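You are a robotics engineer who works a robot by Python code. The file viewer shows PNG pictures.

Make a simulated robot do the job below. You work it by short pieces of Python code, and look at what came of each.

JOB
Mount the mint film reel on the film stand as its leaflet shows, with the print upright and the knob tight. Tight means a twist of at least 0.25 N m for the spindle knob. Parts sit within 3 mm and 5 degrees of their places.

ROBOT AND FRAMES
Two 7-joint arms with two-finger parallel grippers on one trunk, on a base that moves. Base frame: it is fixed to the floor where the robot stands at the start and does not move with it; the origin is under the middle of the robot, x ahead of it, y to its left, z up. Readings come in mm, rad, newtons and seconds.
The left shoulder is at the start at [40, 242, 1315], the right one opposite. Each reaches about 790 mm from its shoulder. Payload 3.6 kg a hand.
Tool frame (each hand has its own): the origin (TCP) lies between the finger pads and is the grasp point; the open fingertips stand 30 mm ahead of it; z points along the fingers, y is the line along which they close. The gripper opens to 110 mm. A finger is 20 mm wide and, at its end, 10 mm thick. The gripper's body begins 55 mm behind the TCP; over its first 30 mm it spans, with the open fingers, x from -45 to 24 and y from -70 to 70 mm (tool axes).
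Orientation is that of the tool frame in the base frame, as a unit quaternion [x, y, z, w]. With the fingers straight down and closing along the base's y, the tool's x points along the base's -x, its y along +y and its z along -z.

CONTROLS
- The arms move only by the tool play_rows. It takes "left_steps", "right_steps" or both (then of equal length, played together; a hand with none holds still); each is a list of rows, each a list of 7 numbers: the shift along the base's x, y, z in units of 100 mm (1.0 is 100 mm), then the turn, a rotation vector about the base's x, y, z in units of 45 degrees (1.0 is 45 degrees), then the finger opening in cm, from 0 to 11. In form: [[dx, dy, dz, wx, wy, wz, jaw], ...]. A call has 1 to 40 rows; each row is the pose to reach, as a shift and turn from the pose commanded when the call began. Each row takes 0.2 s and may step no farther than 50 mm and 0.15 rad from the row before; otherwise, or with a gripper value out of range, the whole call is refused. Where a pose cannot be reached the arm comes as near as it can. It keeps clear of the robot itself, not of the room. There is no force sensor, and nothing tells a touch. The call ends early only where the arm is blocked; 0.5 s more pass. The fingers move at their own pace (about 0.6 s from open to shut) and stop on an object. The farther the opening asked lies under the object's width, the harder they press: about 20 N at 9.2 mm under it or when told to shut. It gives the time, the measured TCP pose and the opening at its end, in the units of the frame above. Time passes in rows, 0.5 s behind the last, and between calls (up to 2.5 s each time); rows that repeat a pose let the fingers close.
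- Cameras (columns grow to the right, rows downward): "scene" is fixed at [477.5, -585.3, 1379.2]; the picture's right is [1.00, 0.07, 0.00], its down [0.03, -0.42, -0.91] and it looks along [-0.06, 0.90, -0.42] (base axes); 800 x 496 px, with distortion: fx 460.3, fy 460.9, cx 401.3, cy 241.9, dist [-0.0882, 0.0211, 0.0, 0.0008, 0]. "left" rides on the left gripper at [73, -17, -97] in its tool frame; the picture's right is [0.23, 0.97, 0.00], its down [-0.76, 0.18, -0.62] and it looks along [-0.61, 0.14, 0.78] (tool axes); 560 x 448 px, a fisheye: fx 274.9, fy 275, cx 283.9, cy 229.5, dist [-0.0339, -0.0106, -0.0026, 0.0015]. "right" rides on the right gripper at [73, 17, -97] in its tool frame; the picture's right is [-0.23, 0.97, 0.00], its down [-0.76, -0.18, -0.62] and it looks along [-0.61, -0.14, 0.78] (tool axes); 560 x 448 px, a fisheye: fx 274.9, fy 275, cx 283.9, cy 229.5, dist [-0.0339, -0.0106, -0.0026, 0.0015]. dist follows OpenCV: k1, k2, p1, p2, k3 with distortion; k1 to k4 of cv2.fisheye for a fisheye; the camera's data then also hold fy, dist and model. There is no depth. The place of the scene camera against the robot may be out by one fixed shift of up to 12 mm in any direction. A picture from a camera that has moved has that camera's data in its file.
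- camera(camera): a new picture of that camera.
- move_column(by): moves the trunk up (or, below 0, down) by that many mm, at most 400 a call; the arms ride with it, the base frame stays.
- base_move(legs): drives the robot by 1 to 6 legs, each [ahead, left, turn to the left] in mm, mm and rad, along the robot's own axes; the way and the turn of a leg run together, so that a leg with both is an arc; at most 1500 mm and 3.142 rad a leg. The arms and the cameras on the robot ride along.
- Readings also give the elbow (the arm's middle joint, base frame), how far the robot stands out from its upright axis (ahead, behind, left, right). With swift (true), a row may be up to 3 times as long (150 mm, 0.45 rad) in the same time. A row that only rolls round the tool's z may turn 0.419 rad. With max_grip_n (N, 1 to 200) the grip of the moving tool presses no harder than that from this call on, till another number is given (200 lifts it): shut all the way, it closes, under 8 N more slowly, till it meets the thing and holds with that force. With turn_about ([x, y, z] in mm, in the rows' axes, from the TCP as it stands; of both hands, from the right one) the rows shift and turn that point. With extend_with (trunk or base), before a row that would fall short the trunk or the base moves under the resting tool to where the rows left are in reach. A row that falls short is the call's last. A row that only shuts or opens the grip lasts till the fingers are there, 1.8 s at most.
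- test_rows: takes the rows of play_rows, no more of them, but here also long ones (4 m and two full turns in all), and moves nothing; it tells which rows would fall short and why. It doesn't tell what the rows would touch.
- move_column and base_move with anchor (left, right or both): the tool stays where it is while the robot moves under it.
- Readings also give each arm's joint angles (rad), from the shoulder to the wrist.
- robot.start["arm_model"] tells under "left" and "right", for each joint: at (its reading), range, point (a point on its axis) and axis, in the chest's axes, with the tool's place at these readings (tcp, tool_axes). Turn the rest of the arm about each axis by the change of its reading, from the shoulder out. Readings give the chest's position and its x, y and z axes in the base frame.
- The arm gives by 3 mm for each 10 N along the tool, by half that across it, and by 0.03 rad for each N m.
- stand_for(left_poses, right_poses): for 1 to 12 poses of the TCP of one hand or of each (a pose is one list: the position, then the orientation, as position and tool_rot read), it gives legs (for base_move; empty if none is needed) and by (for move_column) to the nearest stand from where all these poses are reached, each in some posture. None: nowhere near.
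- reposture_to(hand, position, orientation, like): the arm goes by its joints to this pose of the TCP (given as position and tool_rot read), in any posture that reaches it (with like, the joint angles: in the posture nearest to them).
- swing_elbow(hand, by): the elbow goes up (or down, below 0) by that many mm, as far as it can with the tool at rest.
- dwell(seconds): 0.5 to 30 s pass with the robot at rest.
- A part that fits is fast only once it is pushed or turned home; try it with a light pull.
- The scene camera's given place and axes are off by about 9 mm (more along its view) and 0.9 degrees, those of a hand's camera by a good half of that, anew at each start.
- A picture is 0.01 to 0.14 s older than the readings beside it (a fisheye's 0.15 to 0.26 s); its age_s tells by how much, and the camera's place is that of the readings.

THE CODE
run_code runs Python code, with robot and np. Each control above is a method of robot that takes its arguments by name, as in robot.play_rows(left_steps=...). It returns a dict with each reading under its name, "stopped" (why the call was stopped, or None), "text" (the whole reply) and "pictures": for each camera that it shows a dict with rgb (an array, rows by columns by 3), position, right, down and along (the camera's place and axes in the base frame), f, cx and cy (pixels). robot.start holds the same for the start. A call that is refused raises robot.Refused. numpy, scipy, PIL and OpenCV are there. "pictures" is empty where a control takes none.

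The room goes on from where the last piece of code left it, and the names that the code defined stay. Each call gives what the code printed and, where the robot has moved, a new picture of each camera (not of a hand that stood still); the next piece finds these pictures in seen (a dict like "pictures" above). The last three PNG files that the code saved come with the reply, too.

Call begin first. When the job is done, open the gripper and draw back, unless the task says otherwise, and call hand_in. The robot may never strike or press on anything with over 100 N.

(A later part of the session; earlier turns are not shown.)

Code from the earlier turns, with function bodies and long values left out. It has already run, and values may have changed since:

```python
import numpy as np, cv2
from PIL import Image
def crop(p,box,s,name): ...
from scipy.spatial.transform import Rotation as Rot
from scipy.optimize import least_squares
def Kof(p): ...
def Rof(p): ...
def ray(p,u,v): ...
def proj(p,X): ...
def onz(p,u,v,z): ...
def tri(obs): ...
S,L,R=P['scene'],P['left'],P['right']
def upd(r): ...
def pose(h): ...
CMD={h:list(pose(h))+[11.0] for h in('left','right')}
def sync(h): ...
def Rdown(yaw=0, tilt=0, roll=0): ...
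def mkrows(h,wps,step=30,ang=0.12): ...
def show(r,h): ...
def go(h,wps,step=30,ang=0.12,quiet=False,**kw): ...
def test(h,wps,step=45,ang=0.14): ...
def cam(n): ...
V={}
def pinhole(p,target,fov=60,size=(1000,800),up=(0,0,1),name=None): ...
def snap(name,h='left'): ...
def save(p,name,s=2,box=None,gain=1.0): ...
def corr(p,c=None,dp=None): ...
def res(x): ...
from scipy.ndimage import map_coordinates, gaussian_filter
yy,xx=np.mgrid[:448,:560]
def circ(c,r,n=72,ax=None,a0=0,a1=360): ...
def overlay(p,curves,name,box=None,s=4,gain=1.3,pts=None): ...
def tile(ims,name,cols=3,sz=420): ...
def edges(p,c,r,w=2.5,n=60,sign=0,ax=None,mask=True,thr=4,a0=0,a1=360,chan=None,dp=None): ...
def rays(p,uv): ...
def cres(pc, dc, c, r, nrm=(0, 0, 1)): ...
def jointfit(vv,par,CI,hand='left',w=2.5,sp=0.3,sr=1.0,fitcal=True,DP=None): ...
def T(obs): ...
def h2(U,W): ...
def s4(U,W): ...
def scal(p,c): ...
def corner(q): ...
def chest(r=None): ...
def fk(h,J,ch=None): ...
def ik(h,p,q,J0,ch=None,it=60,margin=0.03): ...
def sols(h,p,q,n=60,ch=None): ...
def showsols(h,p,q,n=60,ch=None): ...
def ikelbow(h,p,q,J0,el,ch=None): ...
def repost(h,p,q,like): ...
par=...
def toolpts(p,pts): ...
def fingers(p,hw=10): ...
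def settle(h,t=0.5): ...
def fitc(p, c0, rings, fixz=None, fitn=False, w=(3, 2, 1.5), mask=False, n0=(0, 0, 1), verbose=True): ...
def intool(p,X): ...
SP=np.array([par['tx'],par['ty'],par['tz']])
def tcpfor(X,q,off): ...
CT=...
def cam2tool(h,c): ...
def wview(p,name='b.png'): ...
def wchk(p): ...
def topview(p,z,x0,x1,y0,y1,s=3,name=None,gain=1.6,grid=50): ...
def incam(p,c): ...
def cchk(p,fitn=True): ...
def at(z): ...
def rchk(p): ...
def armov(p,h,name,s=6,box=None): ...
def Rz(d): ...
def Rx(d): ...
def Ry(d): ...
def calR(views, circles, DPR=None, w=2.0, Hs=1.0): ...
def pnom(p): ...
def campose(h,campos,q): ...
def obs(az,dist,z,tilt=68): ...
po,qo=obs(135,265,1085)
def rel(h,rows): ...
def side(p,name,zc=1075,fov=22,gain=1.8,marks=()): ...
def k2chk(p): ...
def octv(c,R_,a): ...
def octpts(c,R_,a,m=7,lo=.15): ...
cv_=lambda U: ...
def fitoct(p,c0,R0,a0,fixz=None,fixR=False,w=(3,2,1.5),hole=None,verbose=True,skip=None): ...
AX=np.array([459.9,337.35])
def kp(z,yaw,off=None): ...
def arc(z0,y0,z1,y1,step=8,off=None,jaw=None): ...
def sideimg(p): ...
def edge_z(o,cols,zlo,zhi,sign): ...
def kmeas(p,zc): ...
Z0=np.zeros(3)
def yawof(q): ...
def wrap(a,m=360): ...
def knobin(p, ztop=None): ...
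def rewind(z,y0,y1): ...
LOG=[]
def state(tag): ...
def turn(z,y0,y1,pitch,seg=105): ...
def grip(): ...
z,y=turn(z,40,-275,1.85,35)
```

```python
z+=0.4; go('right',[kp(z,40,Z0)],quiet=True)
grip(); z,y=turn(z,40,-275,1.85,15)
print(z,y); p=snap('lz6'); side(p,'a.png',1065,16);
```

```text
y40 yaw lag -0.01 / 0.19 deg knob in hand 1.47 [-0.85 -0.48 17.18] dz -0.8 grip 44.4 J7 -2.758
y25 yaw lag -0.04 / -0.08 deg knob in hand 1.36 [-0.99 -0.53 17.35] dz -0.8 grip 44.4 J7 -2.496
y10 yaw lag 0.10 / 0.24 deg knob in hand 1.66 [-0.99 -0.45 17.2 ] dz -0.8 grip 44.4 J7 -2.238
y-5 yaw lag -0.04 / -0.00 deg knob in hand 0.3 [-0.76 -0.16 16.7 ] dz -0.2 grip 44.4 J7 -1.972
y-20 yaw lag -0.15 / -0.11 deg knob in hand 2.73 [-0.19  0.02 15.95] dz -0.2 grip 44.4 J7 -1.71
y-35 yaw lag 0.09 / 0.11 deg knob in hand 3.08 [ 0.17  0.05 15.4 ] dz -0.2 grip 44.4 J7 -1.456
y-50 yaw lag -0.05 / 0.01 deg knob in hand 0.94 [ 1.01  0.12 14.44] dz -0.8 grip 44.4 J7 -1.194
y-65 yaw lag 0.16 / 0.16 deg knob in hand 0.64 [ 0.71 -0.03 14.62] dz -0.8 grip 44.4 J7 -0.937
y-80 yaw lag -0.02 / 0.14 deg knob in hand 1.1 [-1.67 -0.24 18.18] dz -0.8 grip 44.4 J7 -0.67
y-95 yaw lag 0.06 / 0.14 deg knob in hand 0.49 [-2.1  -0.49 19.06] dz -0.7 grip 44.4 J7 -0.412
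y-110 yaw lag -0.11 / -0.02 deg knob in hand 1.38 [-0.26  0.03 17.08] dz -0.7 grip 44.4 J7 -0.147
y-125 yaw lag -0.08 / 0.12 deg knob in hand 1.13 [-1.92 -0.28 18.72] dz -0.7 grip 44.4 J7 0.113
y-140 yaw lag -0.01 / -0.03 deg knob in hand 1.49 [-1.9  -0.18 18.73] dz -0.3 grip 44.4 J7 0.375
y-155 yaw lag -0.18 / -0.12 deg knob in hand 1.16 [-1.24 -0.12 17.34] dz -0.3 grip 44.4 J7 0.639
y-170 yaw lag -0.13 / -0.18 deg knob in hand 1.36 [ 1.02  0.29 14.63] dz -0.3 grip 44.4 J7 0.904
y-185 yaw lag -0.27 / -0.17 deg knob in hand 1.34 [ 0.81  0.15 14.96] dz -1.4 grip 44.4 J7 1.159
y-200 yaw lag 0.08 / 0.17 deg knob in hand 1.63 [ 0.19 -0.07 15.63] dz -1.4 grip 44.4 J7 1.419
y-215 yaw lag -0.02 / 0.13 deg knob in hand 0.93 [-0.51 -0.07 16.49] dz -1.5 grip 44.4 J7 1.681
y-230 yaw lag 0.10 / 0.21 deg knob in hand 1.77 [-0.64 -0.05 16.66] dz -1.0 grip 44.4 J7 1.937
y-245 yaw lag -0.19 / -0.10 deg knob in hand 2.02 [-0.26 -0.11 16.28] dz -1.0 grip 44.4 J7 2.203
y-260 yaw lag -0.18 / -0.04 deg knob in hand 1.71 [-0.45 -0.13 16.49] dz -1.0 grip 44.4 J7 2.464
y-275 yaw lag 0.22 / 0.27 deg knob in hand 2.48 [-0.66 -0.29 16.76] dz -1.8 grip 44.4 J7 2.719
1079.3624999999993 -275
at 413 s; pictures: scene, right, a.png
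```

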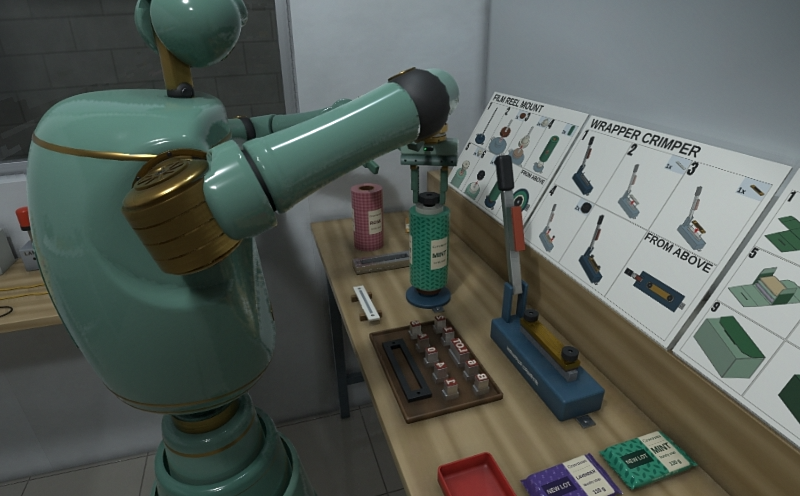

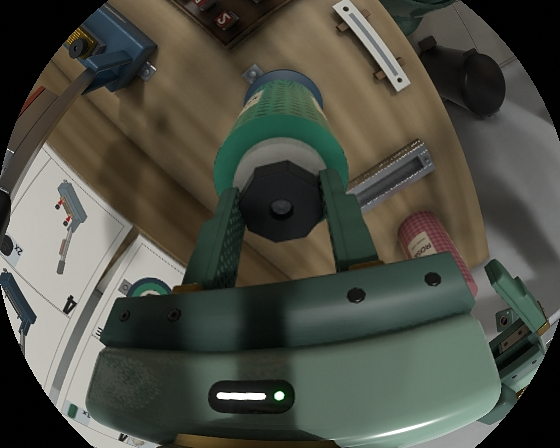

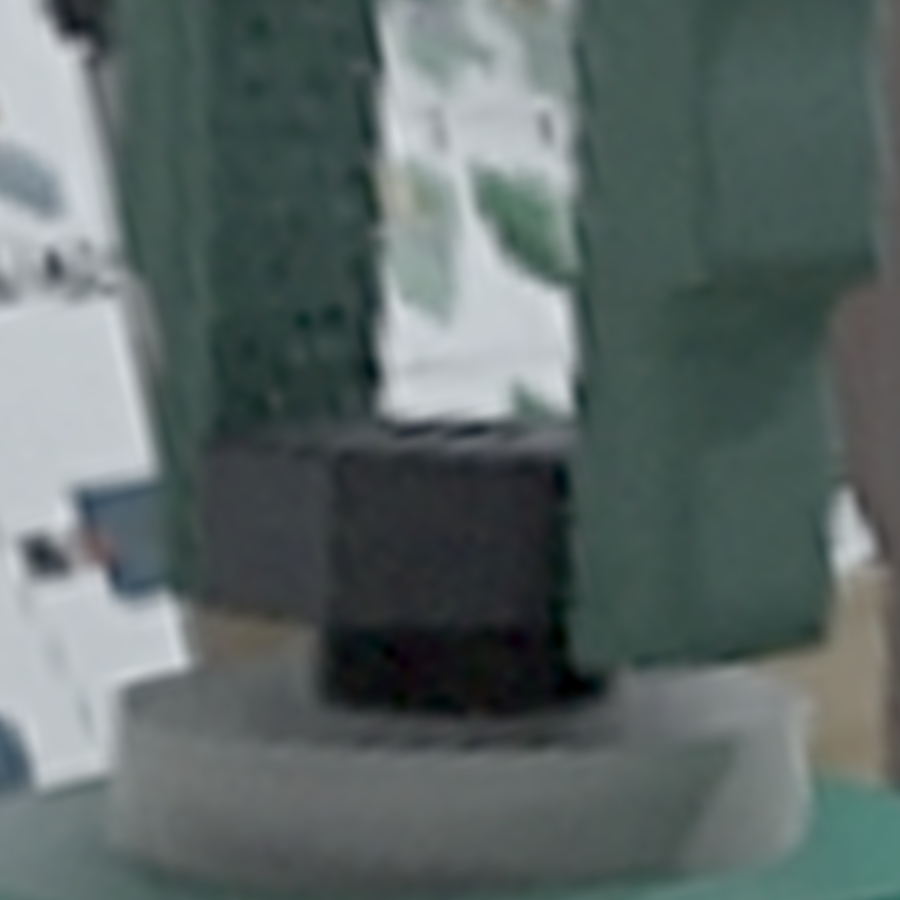

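```python
z+=0.3
rewind(z,-275,40); p=snap('lz7'); print('open',np.round(kmeas(p,z-2.5),2))
grip(); z,y=turn(z,40,-275,1.2,10)
print(z,y); p=snap('lz8'); side(p,'a.png',1065,16);
```

```text
open [1067.16 1051.41]
y40 yaw lag -0.01 / -0.09 deg knob in hand 2.43 [-0.18 -0.48 17.19] dz -2.2 grip 44.8 J7 -2.758
y30 yaw lag 0.02 / 0.09 deg knob in hand 2.71 [-0.15 -0.63 17.25] dz -2.1 grip 44.8 J7 -2.588
y20 yaw lag 0.04 / 0.17 deg knob in hand 2.02 [-0.29 -0.49 17.32] dz -2.1 grip 44.8 J7 -2.414
y10 yaw lag 0.21 / 0.13 deg knob in hand 2.4 [-0.29 -0.38 17.09] dz -2.2 grip 44.8 J7 -2.241
y0 yaw lag 0.23 / 0.23 deg knob in hand 2.49 [-0.2  -0.35 16.96] dz -2.1 grip 44.8 J7 -2.068
y-10 yaw lag 0.24 / 0.43 deg knob in hand 1.64 [ 0.06 -0.16 16.56] dz -2.1 grip 44.8 J7 -1.899
y-20 yaw lag 0.08 / 0.09 deg knob in hand 2.01 [ 0.52  0.03 15.99] dz -2.2 grip 44.8 J7 -1.721
y-30 yaw lag 0.57 / 0.50 deg knob in hand 1.42 [ 0.18 -0.02 16.29] dz -2.1 grip 44.8 J7 -1.553
y-40 yaw lag 0.27 / 0.23 deg knob in hand 1.78 [ 1.57  0.21 14.71] dz -2.1 grip 44.8 J7 -1.374
y-50 yaw lag 0.46 / 0.50 deg knob in hand 1.66 [ 1.6   0.16 14.62] dz -2.2 grip 44.8 J7 -1.204
y-60 yaw lag 0.16 / 0.31 deg knob in hand 0.72 [ 1.75  0.13 14.28] dz -2.1 grip 44.8 J7 -1.028
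y-70 yaw lag 0.62 / 0.61 deg knob in hand -5.84 [ 0.68 -0.09 15.58] dz -2.1 grip 44.8 J7 -0.859
resistance
1079.295833333333 -70
at 434 s; pictures: scene, right, a.png
```

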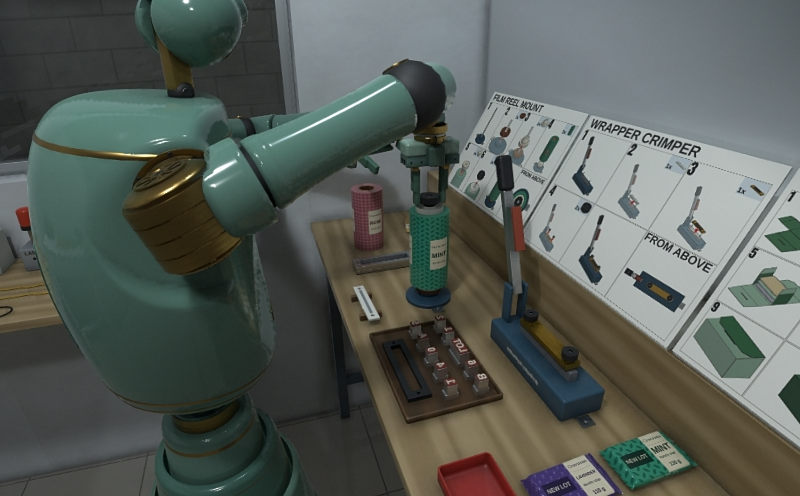

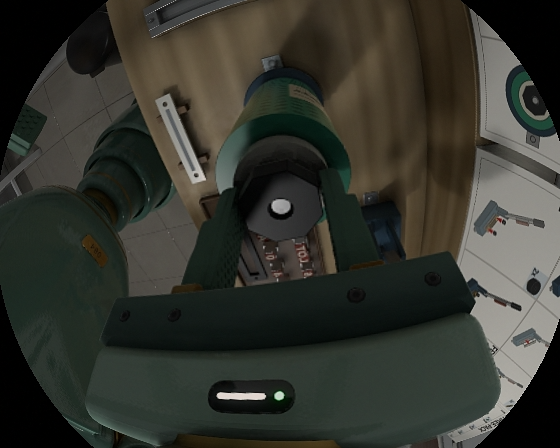

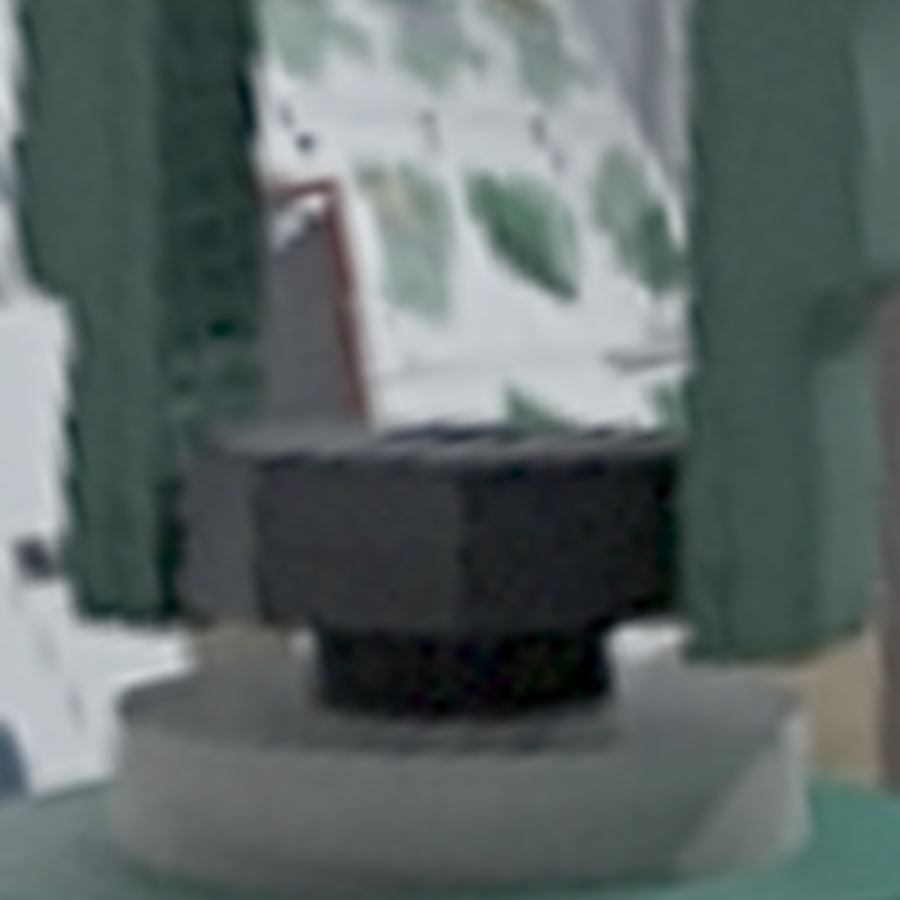

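```python
ims=[]
for tag,e1,e2,k,p in LOG[-12:][::1]:
    a=(255*(p['rgb'][140:260,220:340]/255.)**(1/2.4)).astype(np.uint8); a=cv2.resize(a,None,fx=3.3,fy=3.3,interpolation=cv2.INTER_CUBIC); cv2.putText(a,tag,(5,20),0,.7,(255,255,0),2); ims.append(a)
tile(ims,'a.png',4,396)
```

```text
at 434 s; pictures: a.png
```

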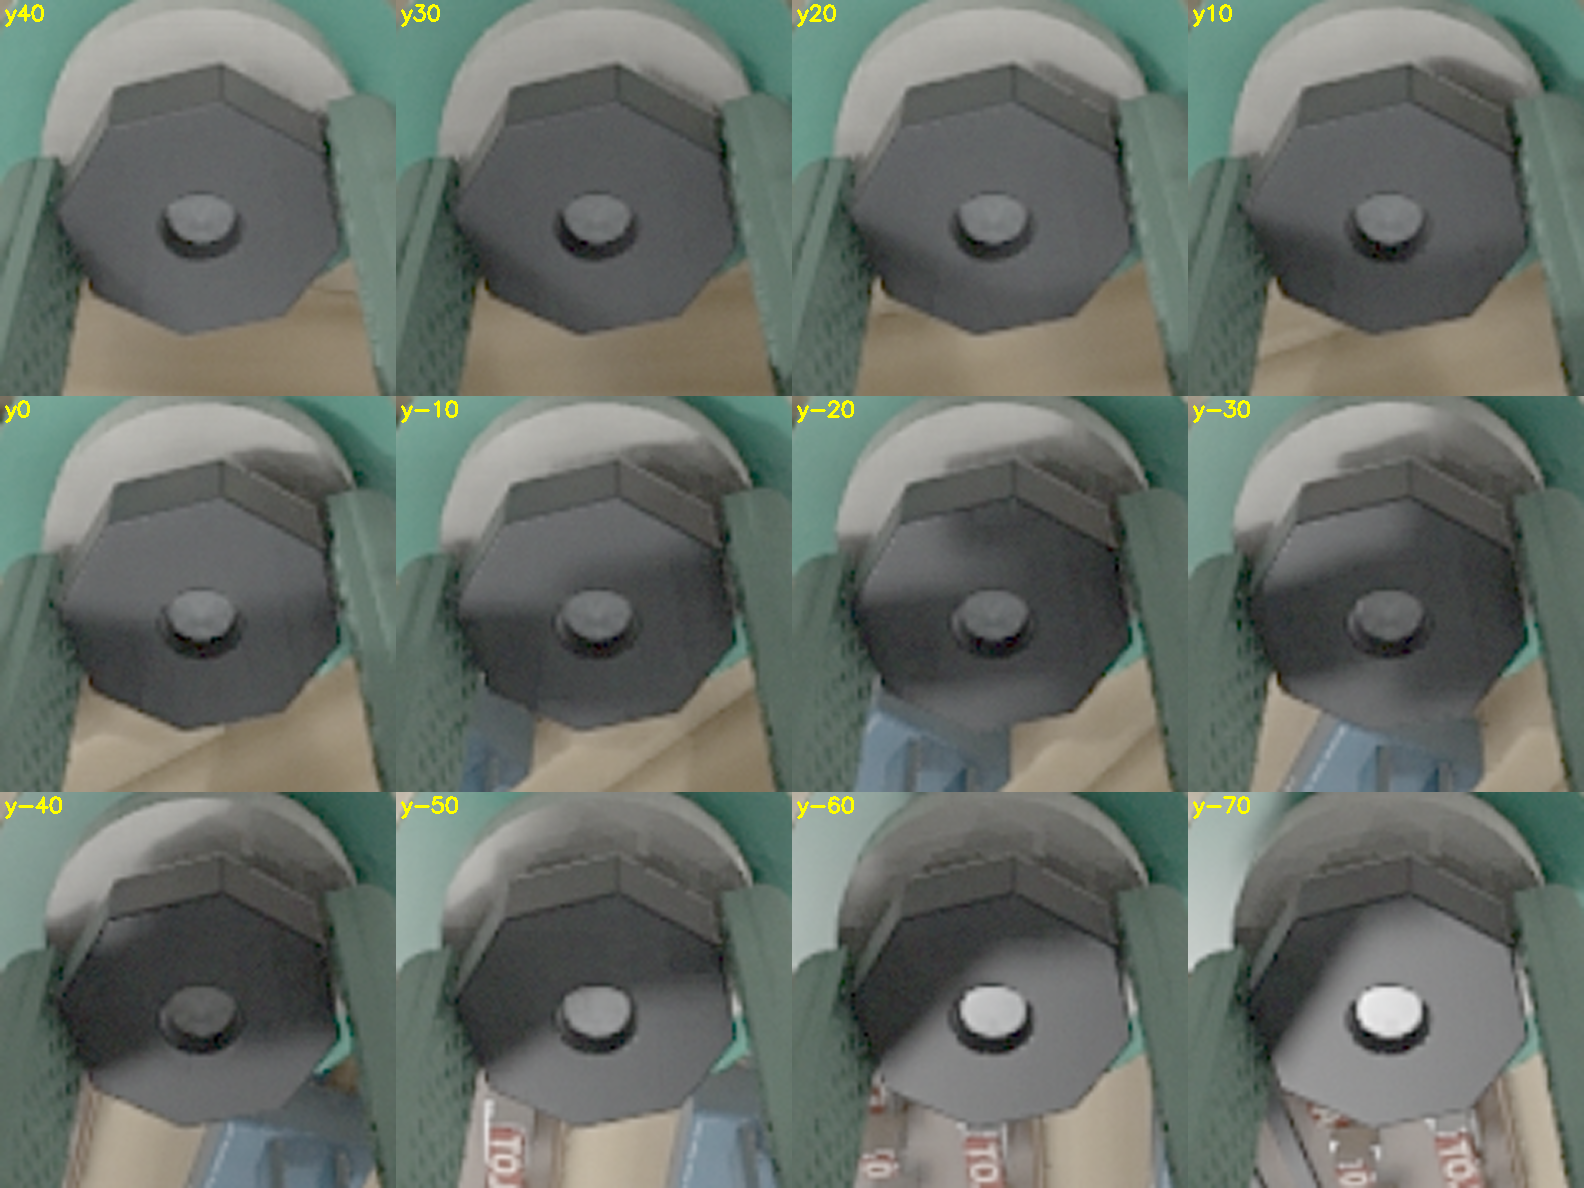

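```python
def knobin(p,ztop=None):
    pp=dict(p); pp['tcp']=np.array([0,0,1000.]); pp['q']=Rdown(0,0,0); pn=pnom(pp)
    c,R_,a,e=fitoct(pn,[0,0,1000-16.3],22.7,22.5+KA[0],fixz=1000-16.3,fixR=True,w=(2.5,2,1.5),verbose=False)
    return round(wrap(a-22.5,45),2),Rdown(0,0,0).inv().apply(c-[0,0,1000]).round(2),len(e)
KA=[2.0]
print([knobin(l[4])[0] for l in LOG[-12:]])
lags=[(l[1]+l[2])/2 for l in LOG[-12:]]; ys=list(range(40,-71,-10))
for k in range(12):
    r=go('right',arc(z,y,z-0.03,y-8,4,Z0),ang=0.149,step=50,quiet=True); y-=8; z-=0.03; s_=state('y%d'%y); lags.append(s_[0]); ys.append(y)
    if r['stopped'] or np.mean(lags[-3:])>0.85 or s_[1]>6: break
print(np.polyfit(ys,lags,1),np.round(lags,2))
```

```text
[np.float64(1.74), np.float64(2.47), np.float64(1.5), np.float64(2.85), np.float64(2.18), np.float64(1.72), np.float64(2.51), np.float64(1.34), np.float64(1.4), np.float64(1.67), np.float64(1.81), np.float64(1.15)]
y-78 yaw lag 0.82 / 0.85 deg knob in hand 2.74 [-0.17  0.16 16.3 ] dz -2.2 grip 44.7 J7 -0.723
y-86 yaw lag 0.62 / 0.55 deg knob in hand 3.39 [-0.39  0.45 16.3 ] dz -2.1 grip 45.3 J7 -0.579
y-94 yaw lag 0.35 / 0.30 deg knob in hand 6.74 [ 0.55  0.04 16.3 ] dz -2.0 grip 44.7 J7 -0.435
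[-0.004  0.192] [-0.05  0.05  0.1   0.17  0.23  0.34  0.08  0.53  0.25  0.48  0.23  0.61  0.84  0.58  0.33]
at 438 s; pictures: scene, right
```

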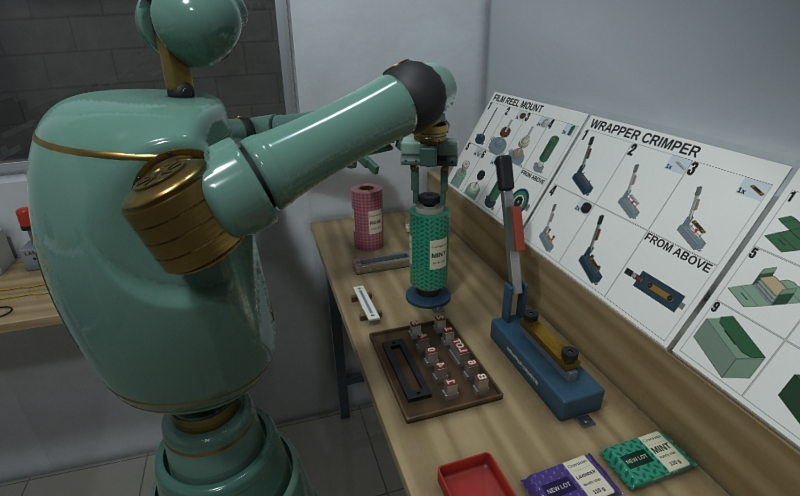

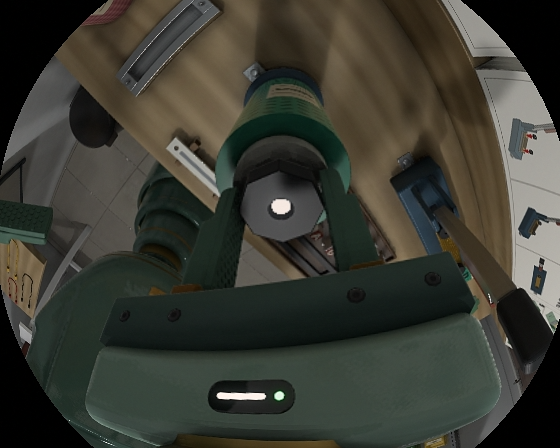

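```python
GMR=np.zeros((448,560),np.uint8)
cv2.fillPoly(GMR,[np.array([(205,150),(205,55),(360,55),(365,165),(385,245),(455,245),(485,305),(510,448),(75,448),(85,340),(105,290),(165,275),(200,200)])],1); GMR[np.hypot(xx-283.9,yy-229.5)>270]=1
def ortho(p,yaw,zc):
    pp=dict(p); pp['tcp']=np.r_[AX,zc]; pp['q']=Rdown(yaw,0,0); pn=pnom(pp)
    u_,v_=np.meshgrid(np.arange(-450,450),np.arange(-450,450)); Xw=np.stack([AX[0]+u_,AX[1]+v_,np.full(u_.shape,825.)],-1)
    m=proj(pn,Xw).astype(np.float32); g=cv2.cvtColor(p['rgb'],cv2.COLOR_RGB2GRAY)
    im=cv2.remap(g,m[...,0],m[...,1],cv2.INTER_CUBIC); mk=cv2.remap(1-GMR,m[...,0],m[...,1],cv2.INTER_NEAREST)
    uu=Xw[...,0]*.925+Xw[...,1]*.379; mk[(uu<345)|(uu>745)]=0
    return im,cv2.erode(mk,np.ones((15,15),np.uint8))
def relyaw(pa,ya,pb,yb,za=1079.5,zb=1079.5):
    A,ma=ortho(pa,ya,za); B,mb=ortho(pb,yb,zb); m=ma&mb
    nz=lambda I:np.clip(128+150*(np.log(gaussian_filter(I.astype(float),.8)+8)-gaussian_filter(np.log(I+8.),6)),0,255).astype(np.uint8)
    A,B=nz(A),nz(B); f=cv2.goodFeaturesToTrack(A,300,0.05,6,mask=m)
    g,st,er=cv2.calcOpticalFlowPyrLK(A,B,f,None,winSize=(17,17),maxLevel=1); ok=st[:,0]==1; f=f[ok,0]-450; g=g[ok,0]-450
    def r_(x): 
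        c,s=np.cos(x[0]),np.sin(x[0]); return ((f@np.array([[c,s],[-s,c]]))*(1+x[3])+x[1:3]-g).ravel()
    s=least_squares(r_,np.zeros(4),loss='cauchy',f_scale=.25)
    return round(-np.degrees(s.x[0]),3),len(f),np.median(np.abs(s.fun)).round(2)
cur=LOG[-15:]; prev=LOG[-15-22:-15]; print(prev[0][0],cur[0][0])
for l in cur:
    yb=int(l[0][1:]); j=min(prev,key=lambda a:abs(int(a[0][1:])-yb)); print(yb,j[0],relyaw(j[4],int(j[0][1:]),l[4],yb),'readings',round((l[1]+l[2])/2,2),round((j[1]+j[2])/2,2))
ims=[]
for tag,e1,e2,k,p in LOG[-4:]:
    a=(255*(p['rgb'][140:260,220:340]/255.)**(1/2.4)).astype(np.uint8); a=cv2.resize(a,None,fx=3.3,fy=3.3,interpolation=cv2.INTER_CUBIC); cv2.putText(a,tag,(5,20),0,.7,(255,255,0),2); ims.append(a)
tile(ims,'a.png',4,396)
```

```text
y40 y40
40 y40 (np.float64(-0.086), 197, np.float64(0.18)) readings -0.05 0.09
30 y25 (np.float64(0.085), 246, np.float64(0.29)) readings 0.05 -0.06
20 y25 (np.float64(0.21), 235, np.float64(0.25)) readings 0.1 -0.06
10 y10 (np.float64(0.048), 200, np.float64(0.15)) readings 0.17 0.17
0 y-5 (np.float64(0.209), 152, np.float64(0.18)) readings 0.23 -0.02
-10 y-5 (np.float64(0.424), 142, np.float64(0.17)) readings 0.34 -0.02
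-20 y-20 (np.float64(0.2), 134, np.float64(0.14)) readings 0.08 -0.13
-30 y-35 (np.float64(0.462), 54, np.float64(0.15)) readings 0.53 0.1
-40 y-35 (np.float64(0.089), 39, np.float64(0.14)) readings 0.25 0.1
-50 y-50 (np.float64(0.581), 37, np.float64(0.12)) readings 0.48 -0.02
-60 y-65 (np.float64(0.111), 37, np.float64(0.19)) readings 0.23 0.16
-70 y-65 (np.float64(0.529), 40, np.float64(0.26)) readings 0.61 0.16
-78 y-80 (np.float64(0.879), 75, np.float64(0.36)) readings 0.84 0.06
-86 y-80 (np.float64(0.733), 77, np.float64(0.58)) readings 0.58 0.06
-94 y-95 (np.float64(0.324), 92, np.float64(0.38)) readings 0.33 0.1
at 438 s; pictures: a.png
```

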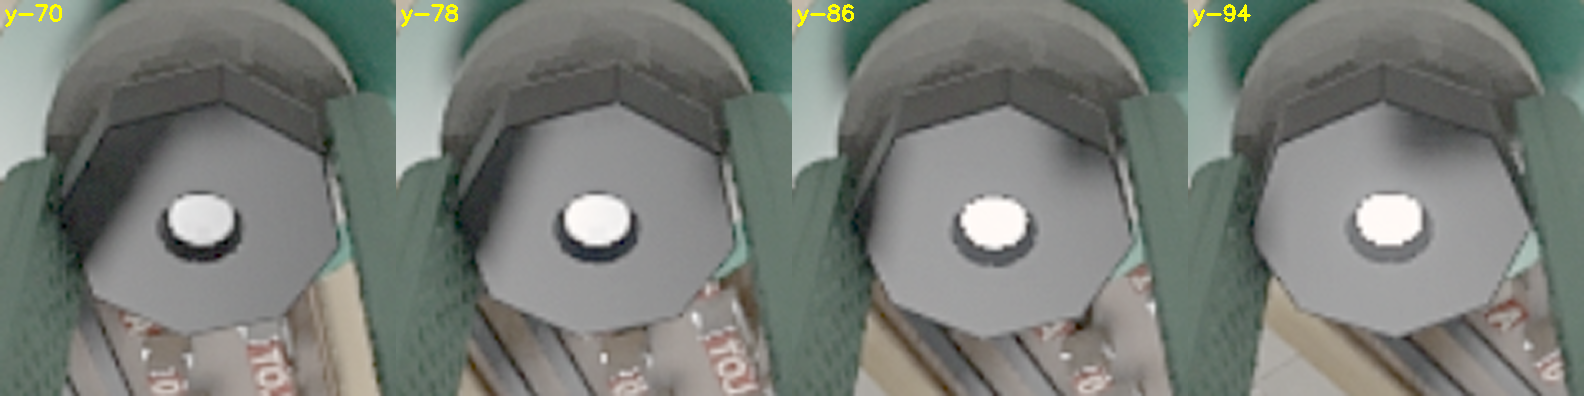

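```python
go('right',[(None,None,5.0),(None,None,5.6),(None,None,5.6)],quiet=True)
y=-81; go('right',arc(z,-94,z,y,7,Z0),ang=0.149,quiet=True); KA=[0.]; state('open'); pref=LOG[-1][4]
go('right',[(None,None,5.0),(None,None,5.0)],quiet=True); go('right',[(None,None,0)]*2,max_grip_n=200,quiet=True); s0=state('shut'); KA=[s0[1]]
for k in range(8):
    y-=0.7; go('right',[kp(z,y,Z0)],quiet=True); s_=state('y%.1f'%y); print('   by picture',relyaw(pref,-81,LOG[-1][4],y)); KA=[s_[1]]
    if s_[1]-s0[1]>2.5: break
```

```text
open yaw lag -0.24 / -0.14 deg knob in hand 0.28 [ 0.82  0.35 16.3 ] dz -0.7 grip 56.1 J7 -0.653
shut yaw lag -0.24 / -0.15 deg knob in hand 3.85 [ 0.65  0.15 16.3 ] dz -1.3 grip 44.8 J7 -0.656
y-81.7 yaw lag 0.46 / 0.33 deg knob in hand 3.86 [ 0.63  0.14 16.3 ] dz -1.3 grip 44.8 J7 -0.651
   by picture (np.float64(0.552), 75, np.float64(0.29))
y-82.4 yaw lag 0.59 / 0.54 deg knob in hand 3.94 [ 0.62  0.15 16.3 ] dz -1.3 grip 44.8 J7 -0.644
   by picture (np.float64(0.885), 85, np.float64(0.31))
y-83.1 yaw lag 0.80 / 0.80 deg knob in hand 3.81 [ 0.6   0.14 16.3 ] dz -1.3 grip 44.8 J7 -0.634
   by picture (np.float64(1.04), 85, np.float64(0.36))
y-83.8 yaw lag 0.45 / 0.51 deg knob in hand 1.6 [ 0.33 -0.03 16.3 ] dz -1.3 grip 44.8 J7 -0.616
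   by picture (np.float64(0.686), 85, np.float64(0.47))
y-84.5 yaw lag 0.66 / 0.76 deg knob in hand -1.29 [ 1.19  0.27 16.3 ] dz -1.3 grip 44.8 J7 -0.606
   by picture (np.float64(0.916), 85, np.float64(0.41))
y-85.2 yaw lag 0.79 / 0.73 deg knob in hand -4.3 [ 0.98  0.56 16.3 ] dz -1.3 grip 44.8 J7 -0.599
   by picture (np.float64(1.046), 85, np.float64(0.47))
y-85.9 yaw lag 0.36 / 0.55 deg knob in hand -3.6 [ 1.    0.57 16.3 ] dz -1.3 grip 44.8 J7 -0.579
   by picture (np.float64(0.79), 84, np.float64(0.75))
y-86.6 yaw lag 0.65 / 0.73 deg knob in hand -3.49 [ 0.98  0.56 16.3 ] dz -1.3 grip 44.8 J7 -0.571
   by picture (np.float64(0.93), 84, np.float64(0.74))
at 450 s; pictures: scene, right
```

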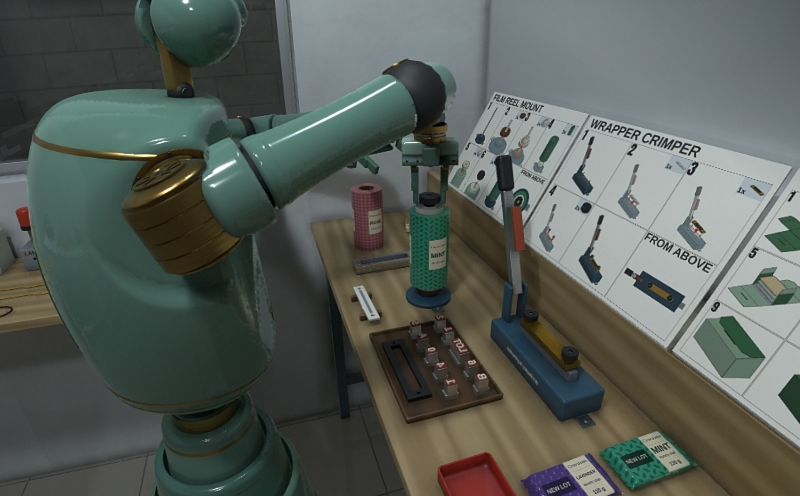

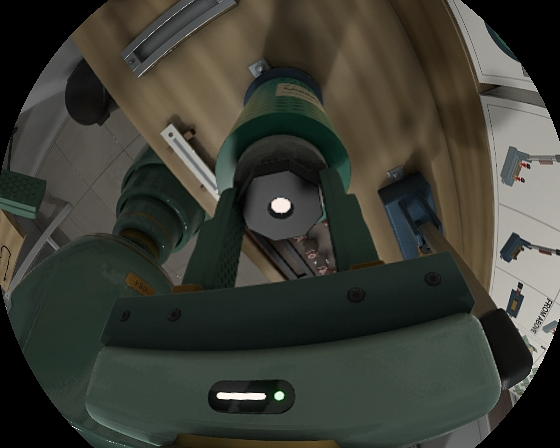

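```python
KA=[2.]; n0=len(LOG)
for k in range(4):
    y-=3; go('right',[kp(z,y,Z0)],quiet=True); state('y%.1f'%y)
go('right',[(None,None,5.0),(None,None,5.6),(None,None,5.6)],quiet=True); state('opened')
print('spring-back by picture',relyaw(LOG[-1][4],y,LOG[-2][4],y))
for k in range(5):
    y-=0.7; go('right',[kp(z,y,Z0)],quiet=True); state('free %.1f'%y)
ims=[]
for tag,e1,e2,k,p in [LOG[n0-9],LOG[n0-5],LOG[n0-1]]+LOG[n0:n0+5]:
    a=(255*(p['rgb'][140:260,220:340]/255.)**(1/2.4)).astype(np.uint8); a=cv2.resize(a,None,fx=3.3,fy=3.3,interpolation=cv2.INTER_CUBIC); cv2.putText(a,tag,(5,20),0,.7,(255,255,0),2); ims.append(a)
tile(ims,'a.png',4,396)
```

```text
y-89.6 yaw lag 0.73 / 0.83 deg knob in hand 0.36 [ 0.49  0.56 16.3 ] dz -1.3 grip 44.9 J7 -0.517
y-92.6 yaw lag 0.66 / 0.72 deg knob in hand 3.18 [ 0.87  0.4  16.3 ] dz -1.3 grip 44.9 J7 -0.463
y-95.6 yaw lag 0.82 / 0.76 deg knob in hand 4.15 [ 1.4   0.46 16.3 ] dz -1.3 grip 45.0 J7 -0.408
y-98.6 yaw lag 0.73 / 0.79 deg knob in hand 3.9 [ 0.7   0.11 16.3 ] dz -1.3 grip 45.0 J7 -0.358
opened yaw lag -0.16 / -0.22 deg knob in hand 4.74 [ 1.04  0.62 16.3 ] dz -0.7 grip 56.0 J7 -0.342
spring-back by picture (np.float64(0.983), 144, np.float64(0.37))
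free -99.3 yaw lag 0.06 / 0.15 deg knob in hand 10.12 [ 1.21  0.21 16.3 ] dz -1.5 grip 56.0 J7 -0.337
free -100.0 yaw lag 0.18 / 0.28 deg knob in hand 11.48 [ 1.28  0.18 16.3 ] dz -1.5 grip 56.0 J7 -0.33
free -100.7 yaw lag 0.15 / 0.03 deg knob in hand 11.27 [ 0.96 -0.04 16.3 ] dz -0.2 grip 56.0 J7 -0.318
free -101.4 yaw lag 0.37 / 0.29 deg knob in hand 12.09 [ 0.85 -0.53 16.3 ] dz -0.2 grip 56.0 J7 -0.311
free -102.1 yaw lag -0.08 / -0.03 deg knob in hand 12.07 [ 1.42 -0.15 16.3 ] dz -1.4 grip 56.0 J7 -0.29
at 460 s; pictures: scene, right, a.png
```

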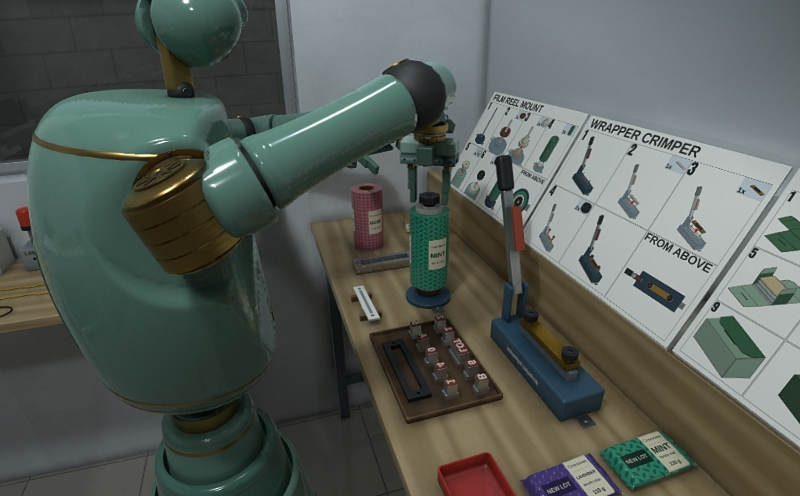

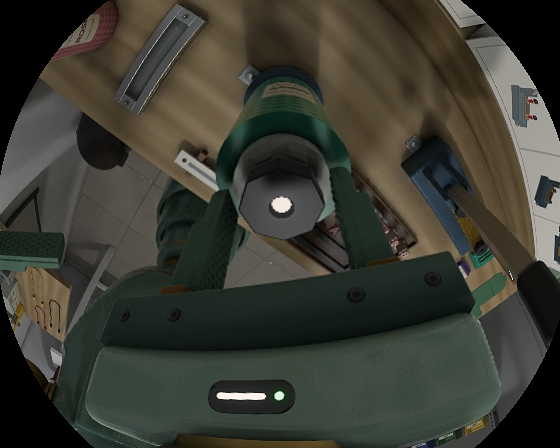

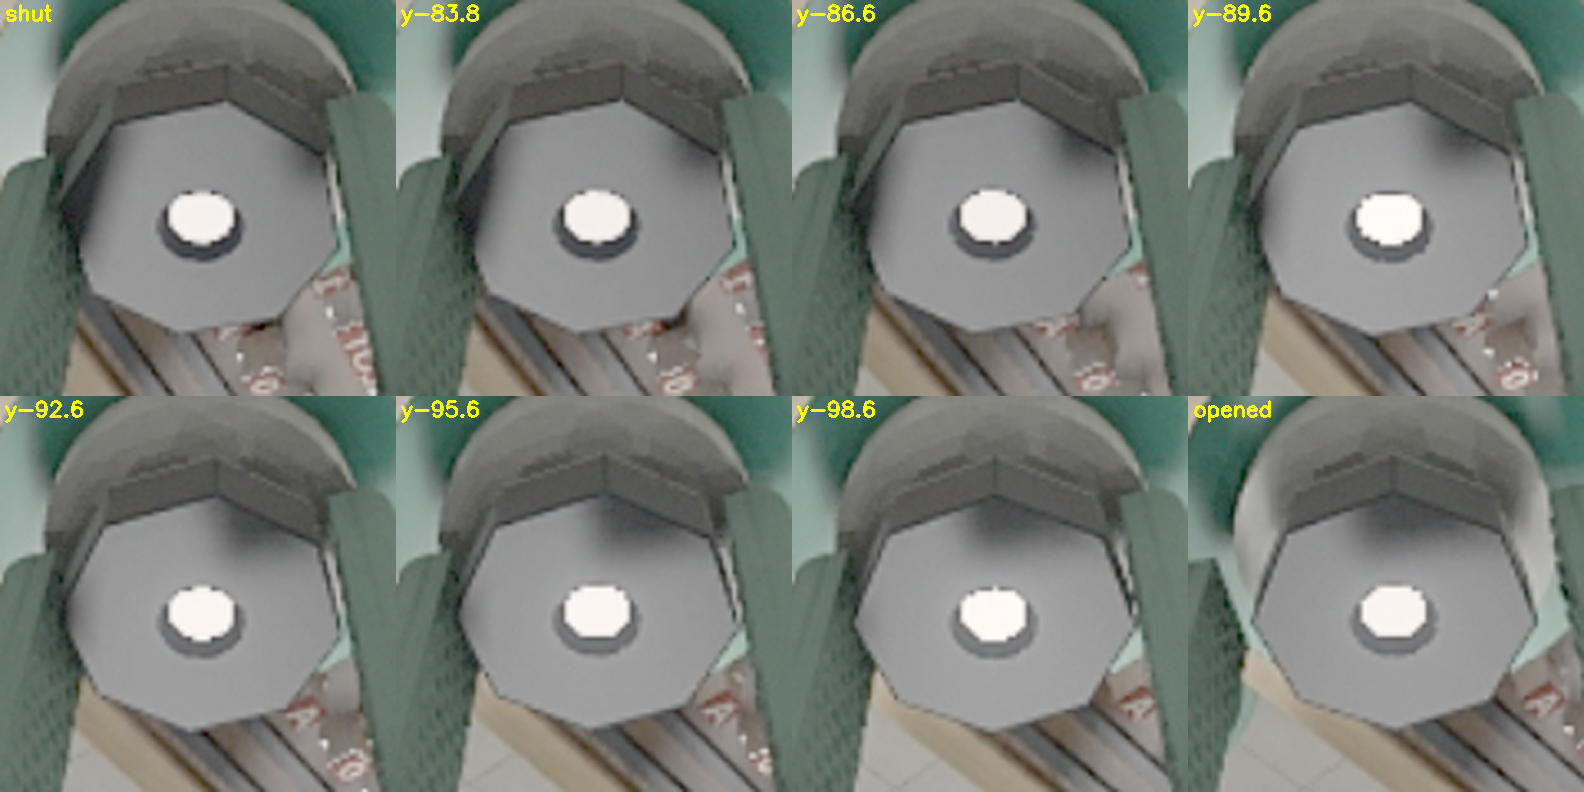

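```python
go('right',[(None,None,7.0),(np.r_[AX,1110],None),(np.r_[AX,1170],None)],step=12); settle('right'); pr_=snap('r30','right'); p=snap('l80')
go('right',[(np.r_[AX,1180],Rdown(-30,0,0)),((430,200,1200),Rdown(10,0,0)),((420,40,1220),Rdown(20,0,0))],step=25)
p=snap('l81'); o,im1=side(p,None,1045,26)
# lower side view of the foot of the reel
po2,qo2=obs(165,290,1010,42); print(po2)
test('left',[(po+[-10,0,20],Rdown(-35,58,0)),(po2,qo2)])
Image.fromarray(im1).save('a.png'); save(cam('scene'),'b.png',7,(380,180,480,320),1.5)
```

```text
right pos [ 461.2  338.3 1168.2] err [ 1.3   0.95 -1.8 ] rot err deg [0.034 0.322 0.01 ] grip 70.0 J [ 2.211 -0.152 -1.878  0.96  -1.56   1.913 -0.478] elbow [415.3, 52.8, 1338.5] stopped None
right pos [ 461.3  338.1 1168.2] err [ 1.4   0.75 -1.8 ] rot err deg [0.034 0.322 0.01 ] grip 70.0 J [ 2.211 -0.152 -1.878  0.962 -1.56   1.913 -0.478] elbow [415.3, 52.8, 1338.5] stopped None
right pos [ 419.4   40.  1219. ] err [-0.6  0.  -1. ] rot err deg [-0.206 -0.153 -0.19 ] grip 70.0 J [ 2.534  0.805 -1.765  2.124 -1.545  2.009 -2.405] elbow [449.4, -243.6, 1373.5] stopped None
[301.141 396.66  982.017]
every row is in reach
at 468 s; pictures: scene, right, a.png, b.png
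```

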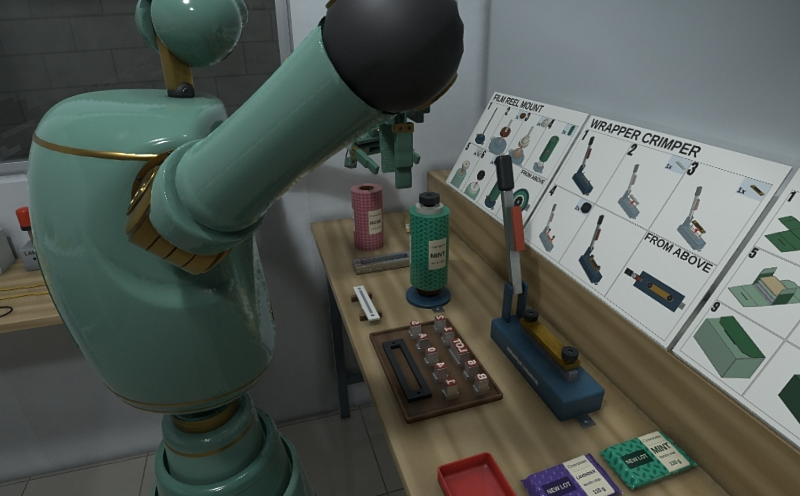

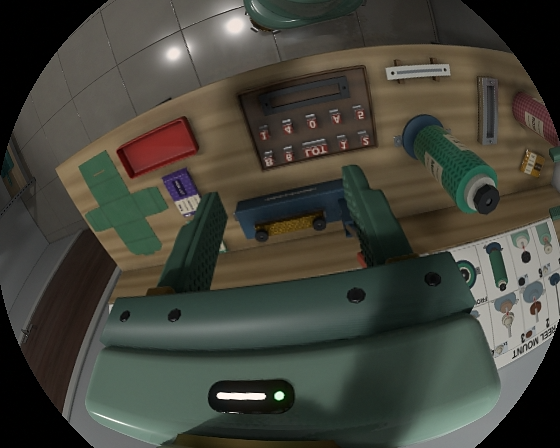

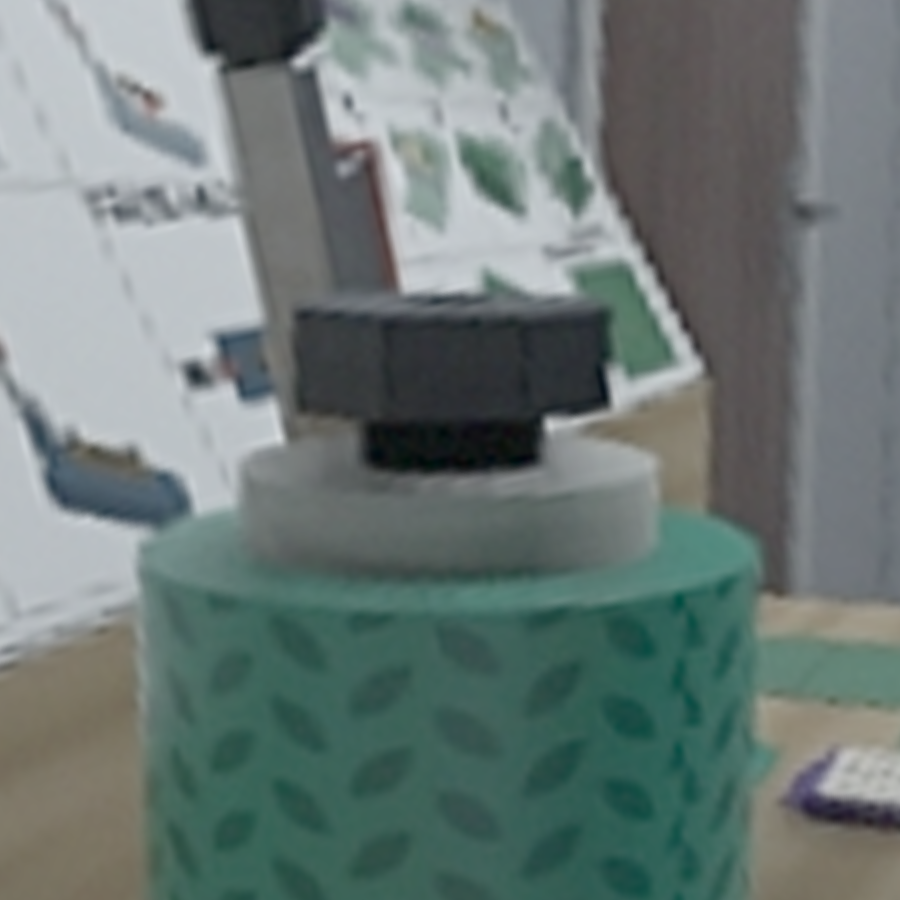

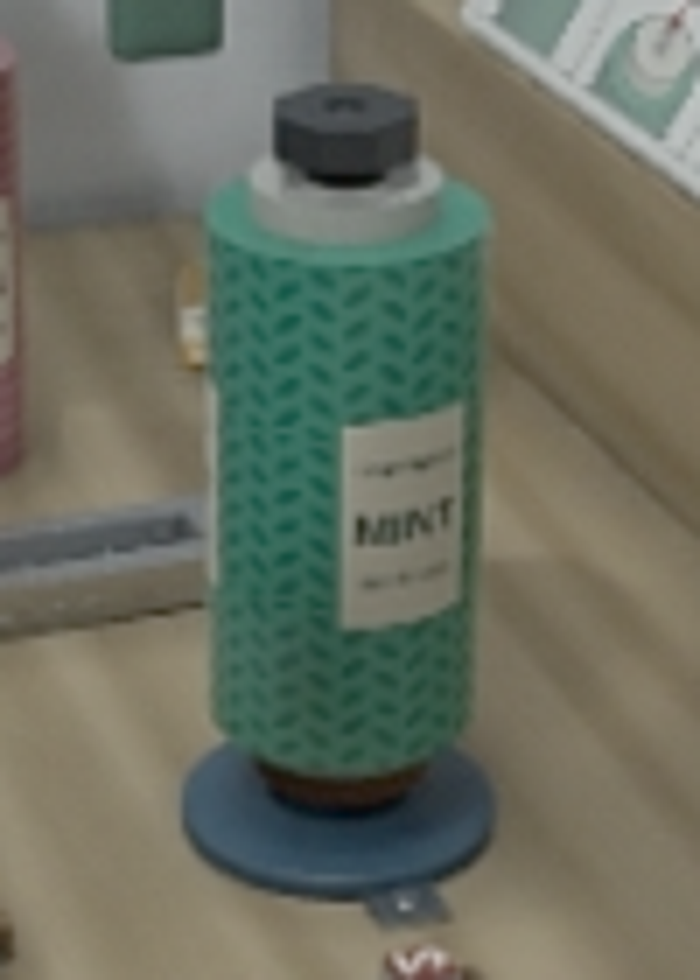

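```python
p=V['r30']; c1,_,_=fitc(p,[460.3,338.5,1032],[(0,42.7,-1,(-1,1.5,0))],fixz=1032); c2,_,_=fitc(p,[460.3,338.5,1042.5],[(0,28.9,-1,None)],fixz=1042.5)
print('reel top - cone',(c1-c2)[:2],'reel top - spindle',(c1-SP)[:2])
go('left',[((345,470,1200),Rdown(-30,45,0))],step=20); go('right',[((400,0,1240),Rdown(20,0,0),11)],step=20); robot.dwell(seconds=2); p=snap('l82')
c,_,_=fitc(p,[par['rx'],par['ry'],par['rz']],[(0,42.9,-1,(1,-1,1)),(0,20,1,None)],fixz=par['rz']) if 0<proj(corr(p),[par['rx'],par['ry'],par['rz']])[1]<250 else (None,0,0)
S3=cam('scene')
a=np.hstack([S['rgb'][140:496,300:720],S3['rgb'][140:496,300:720]]); save(a,'a.png',2,None,1.3)
```

```text
fit [ 461.29   339.368 1032.   ] n [0. 0. 1.] pts [56] med 0.45
fit [ 460.583  338.725 1042.5  ] n [0. 0. 1.] pts [47] med 0.31
reel top - cone [0.707 0.643] reel top - spindle [0.923 0.369]
left pos [ 343.4  470.2 1200.3] err [-1.6  0.2  0.3] rot err deg [ 0.159 -0.054  0.221] grip 109.9 J [ 1.55   1.215 -0.915  2.051 -1.721  1.503  2.594] elbow [-18.1, 611.1, 1198.1] stopped None
right pos [ 400.1   -1.4 1239.4] err [ 0.1 -1.4 -0.6] rot err deg [-0.186 -0.265  0.149] grip 109.7 J [ 2.628  0.913 -1.738  2.192 -1.518  2.124 -2.473] elbow [429.4, -282.2, 1367.7] stopped None
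at 473 s; pictures: scene, right, left, a.png
```

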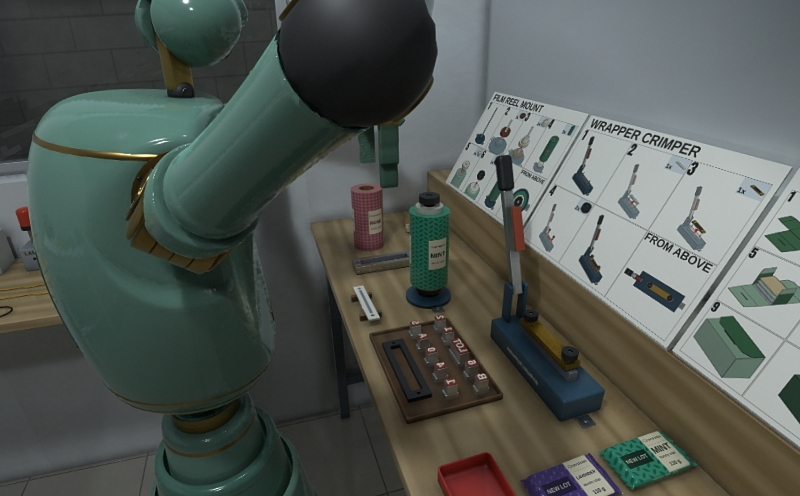

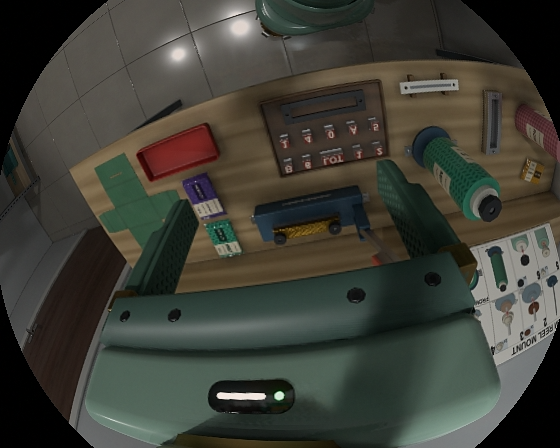

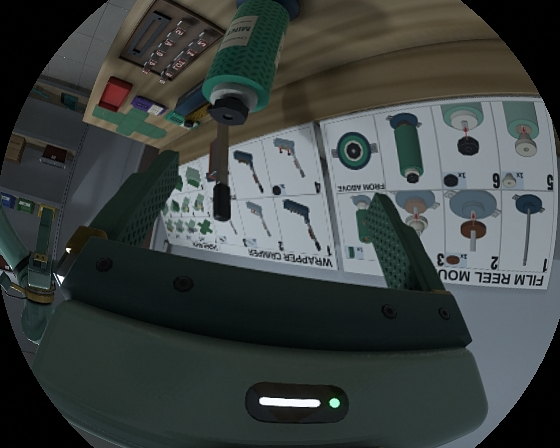

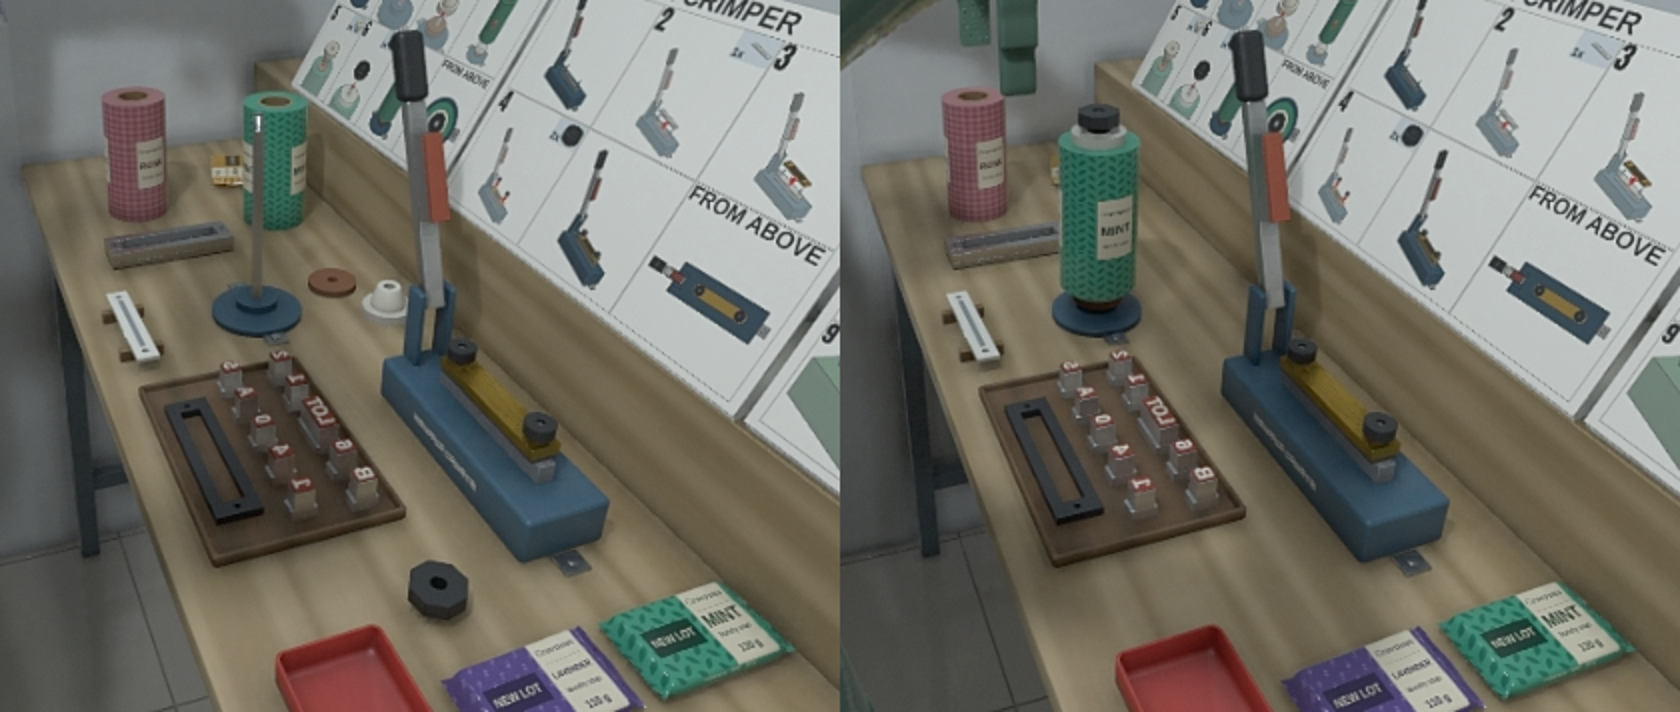

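Request:
hand_in()

```text
Handed in.
```

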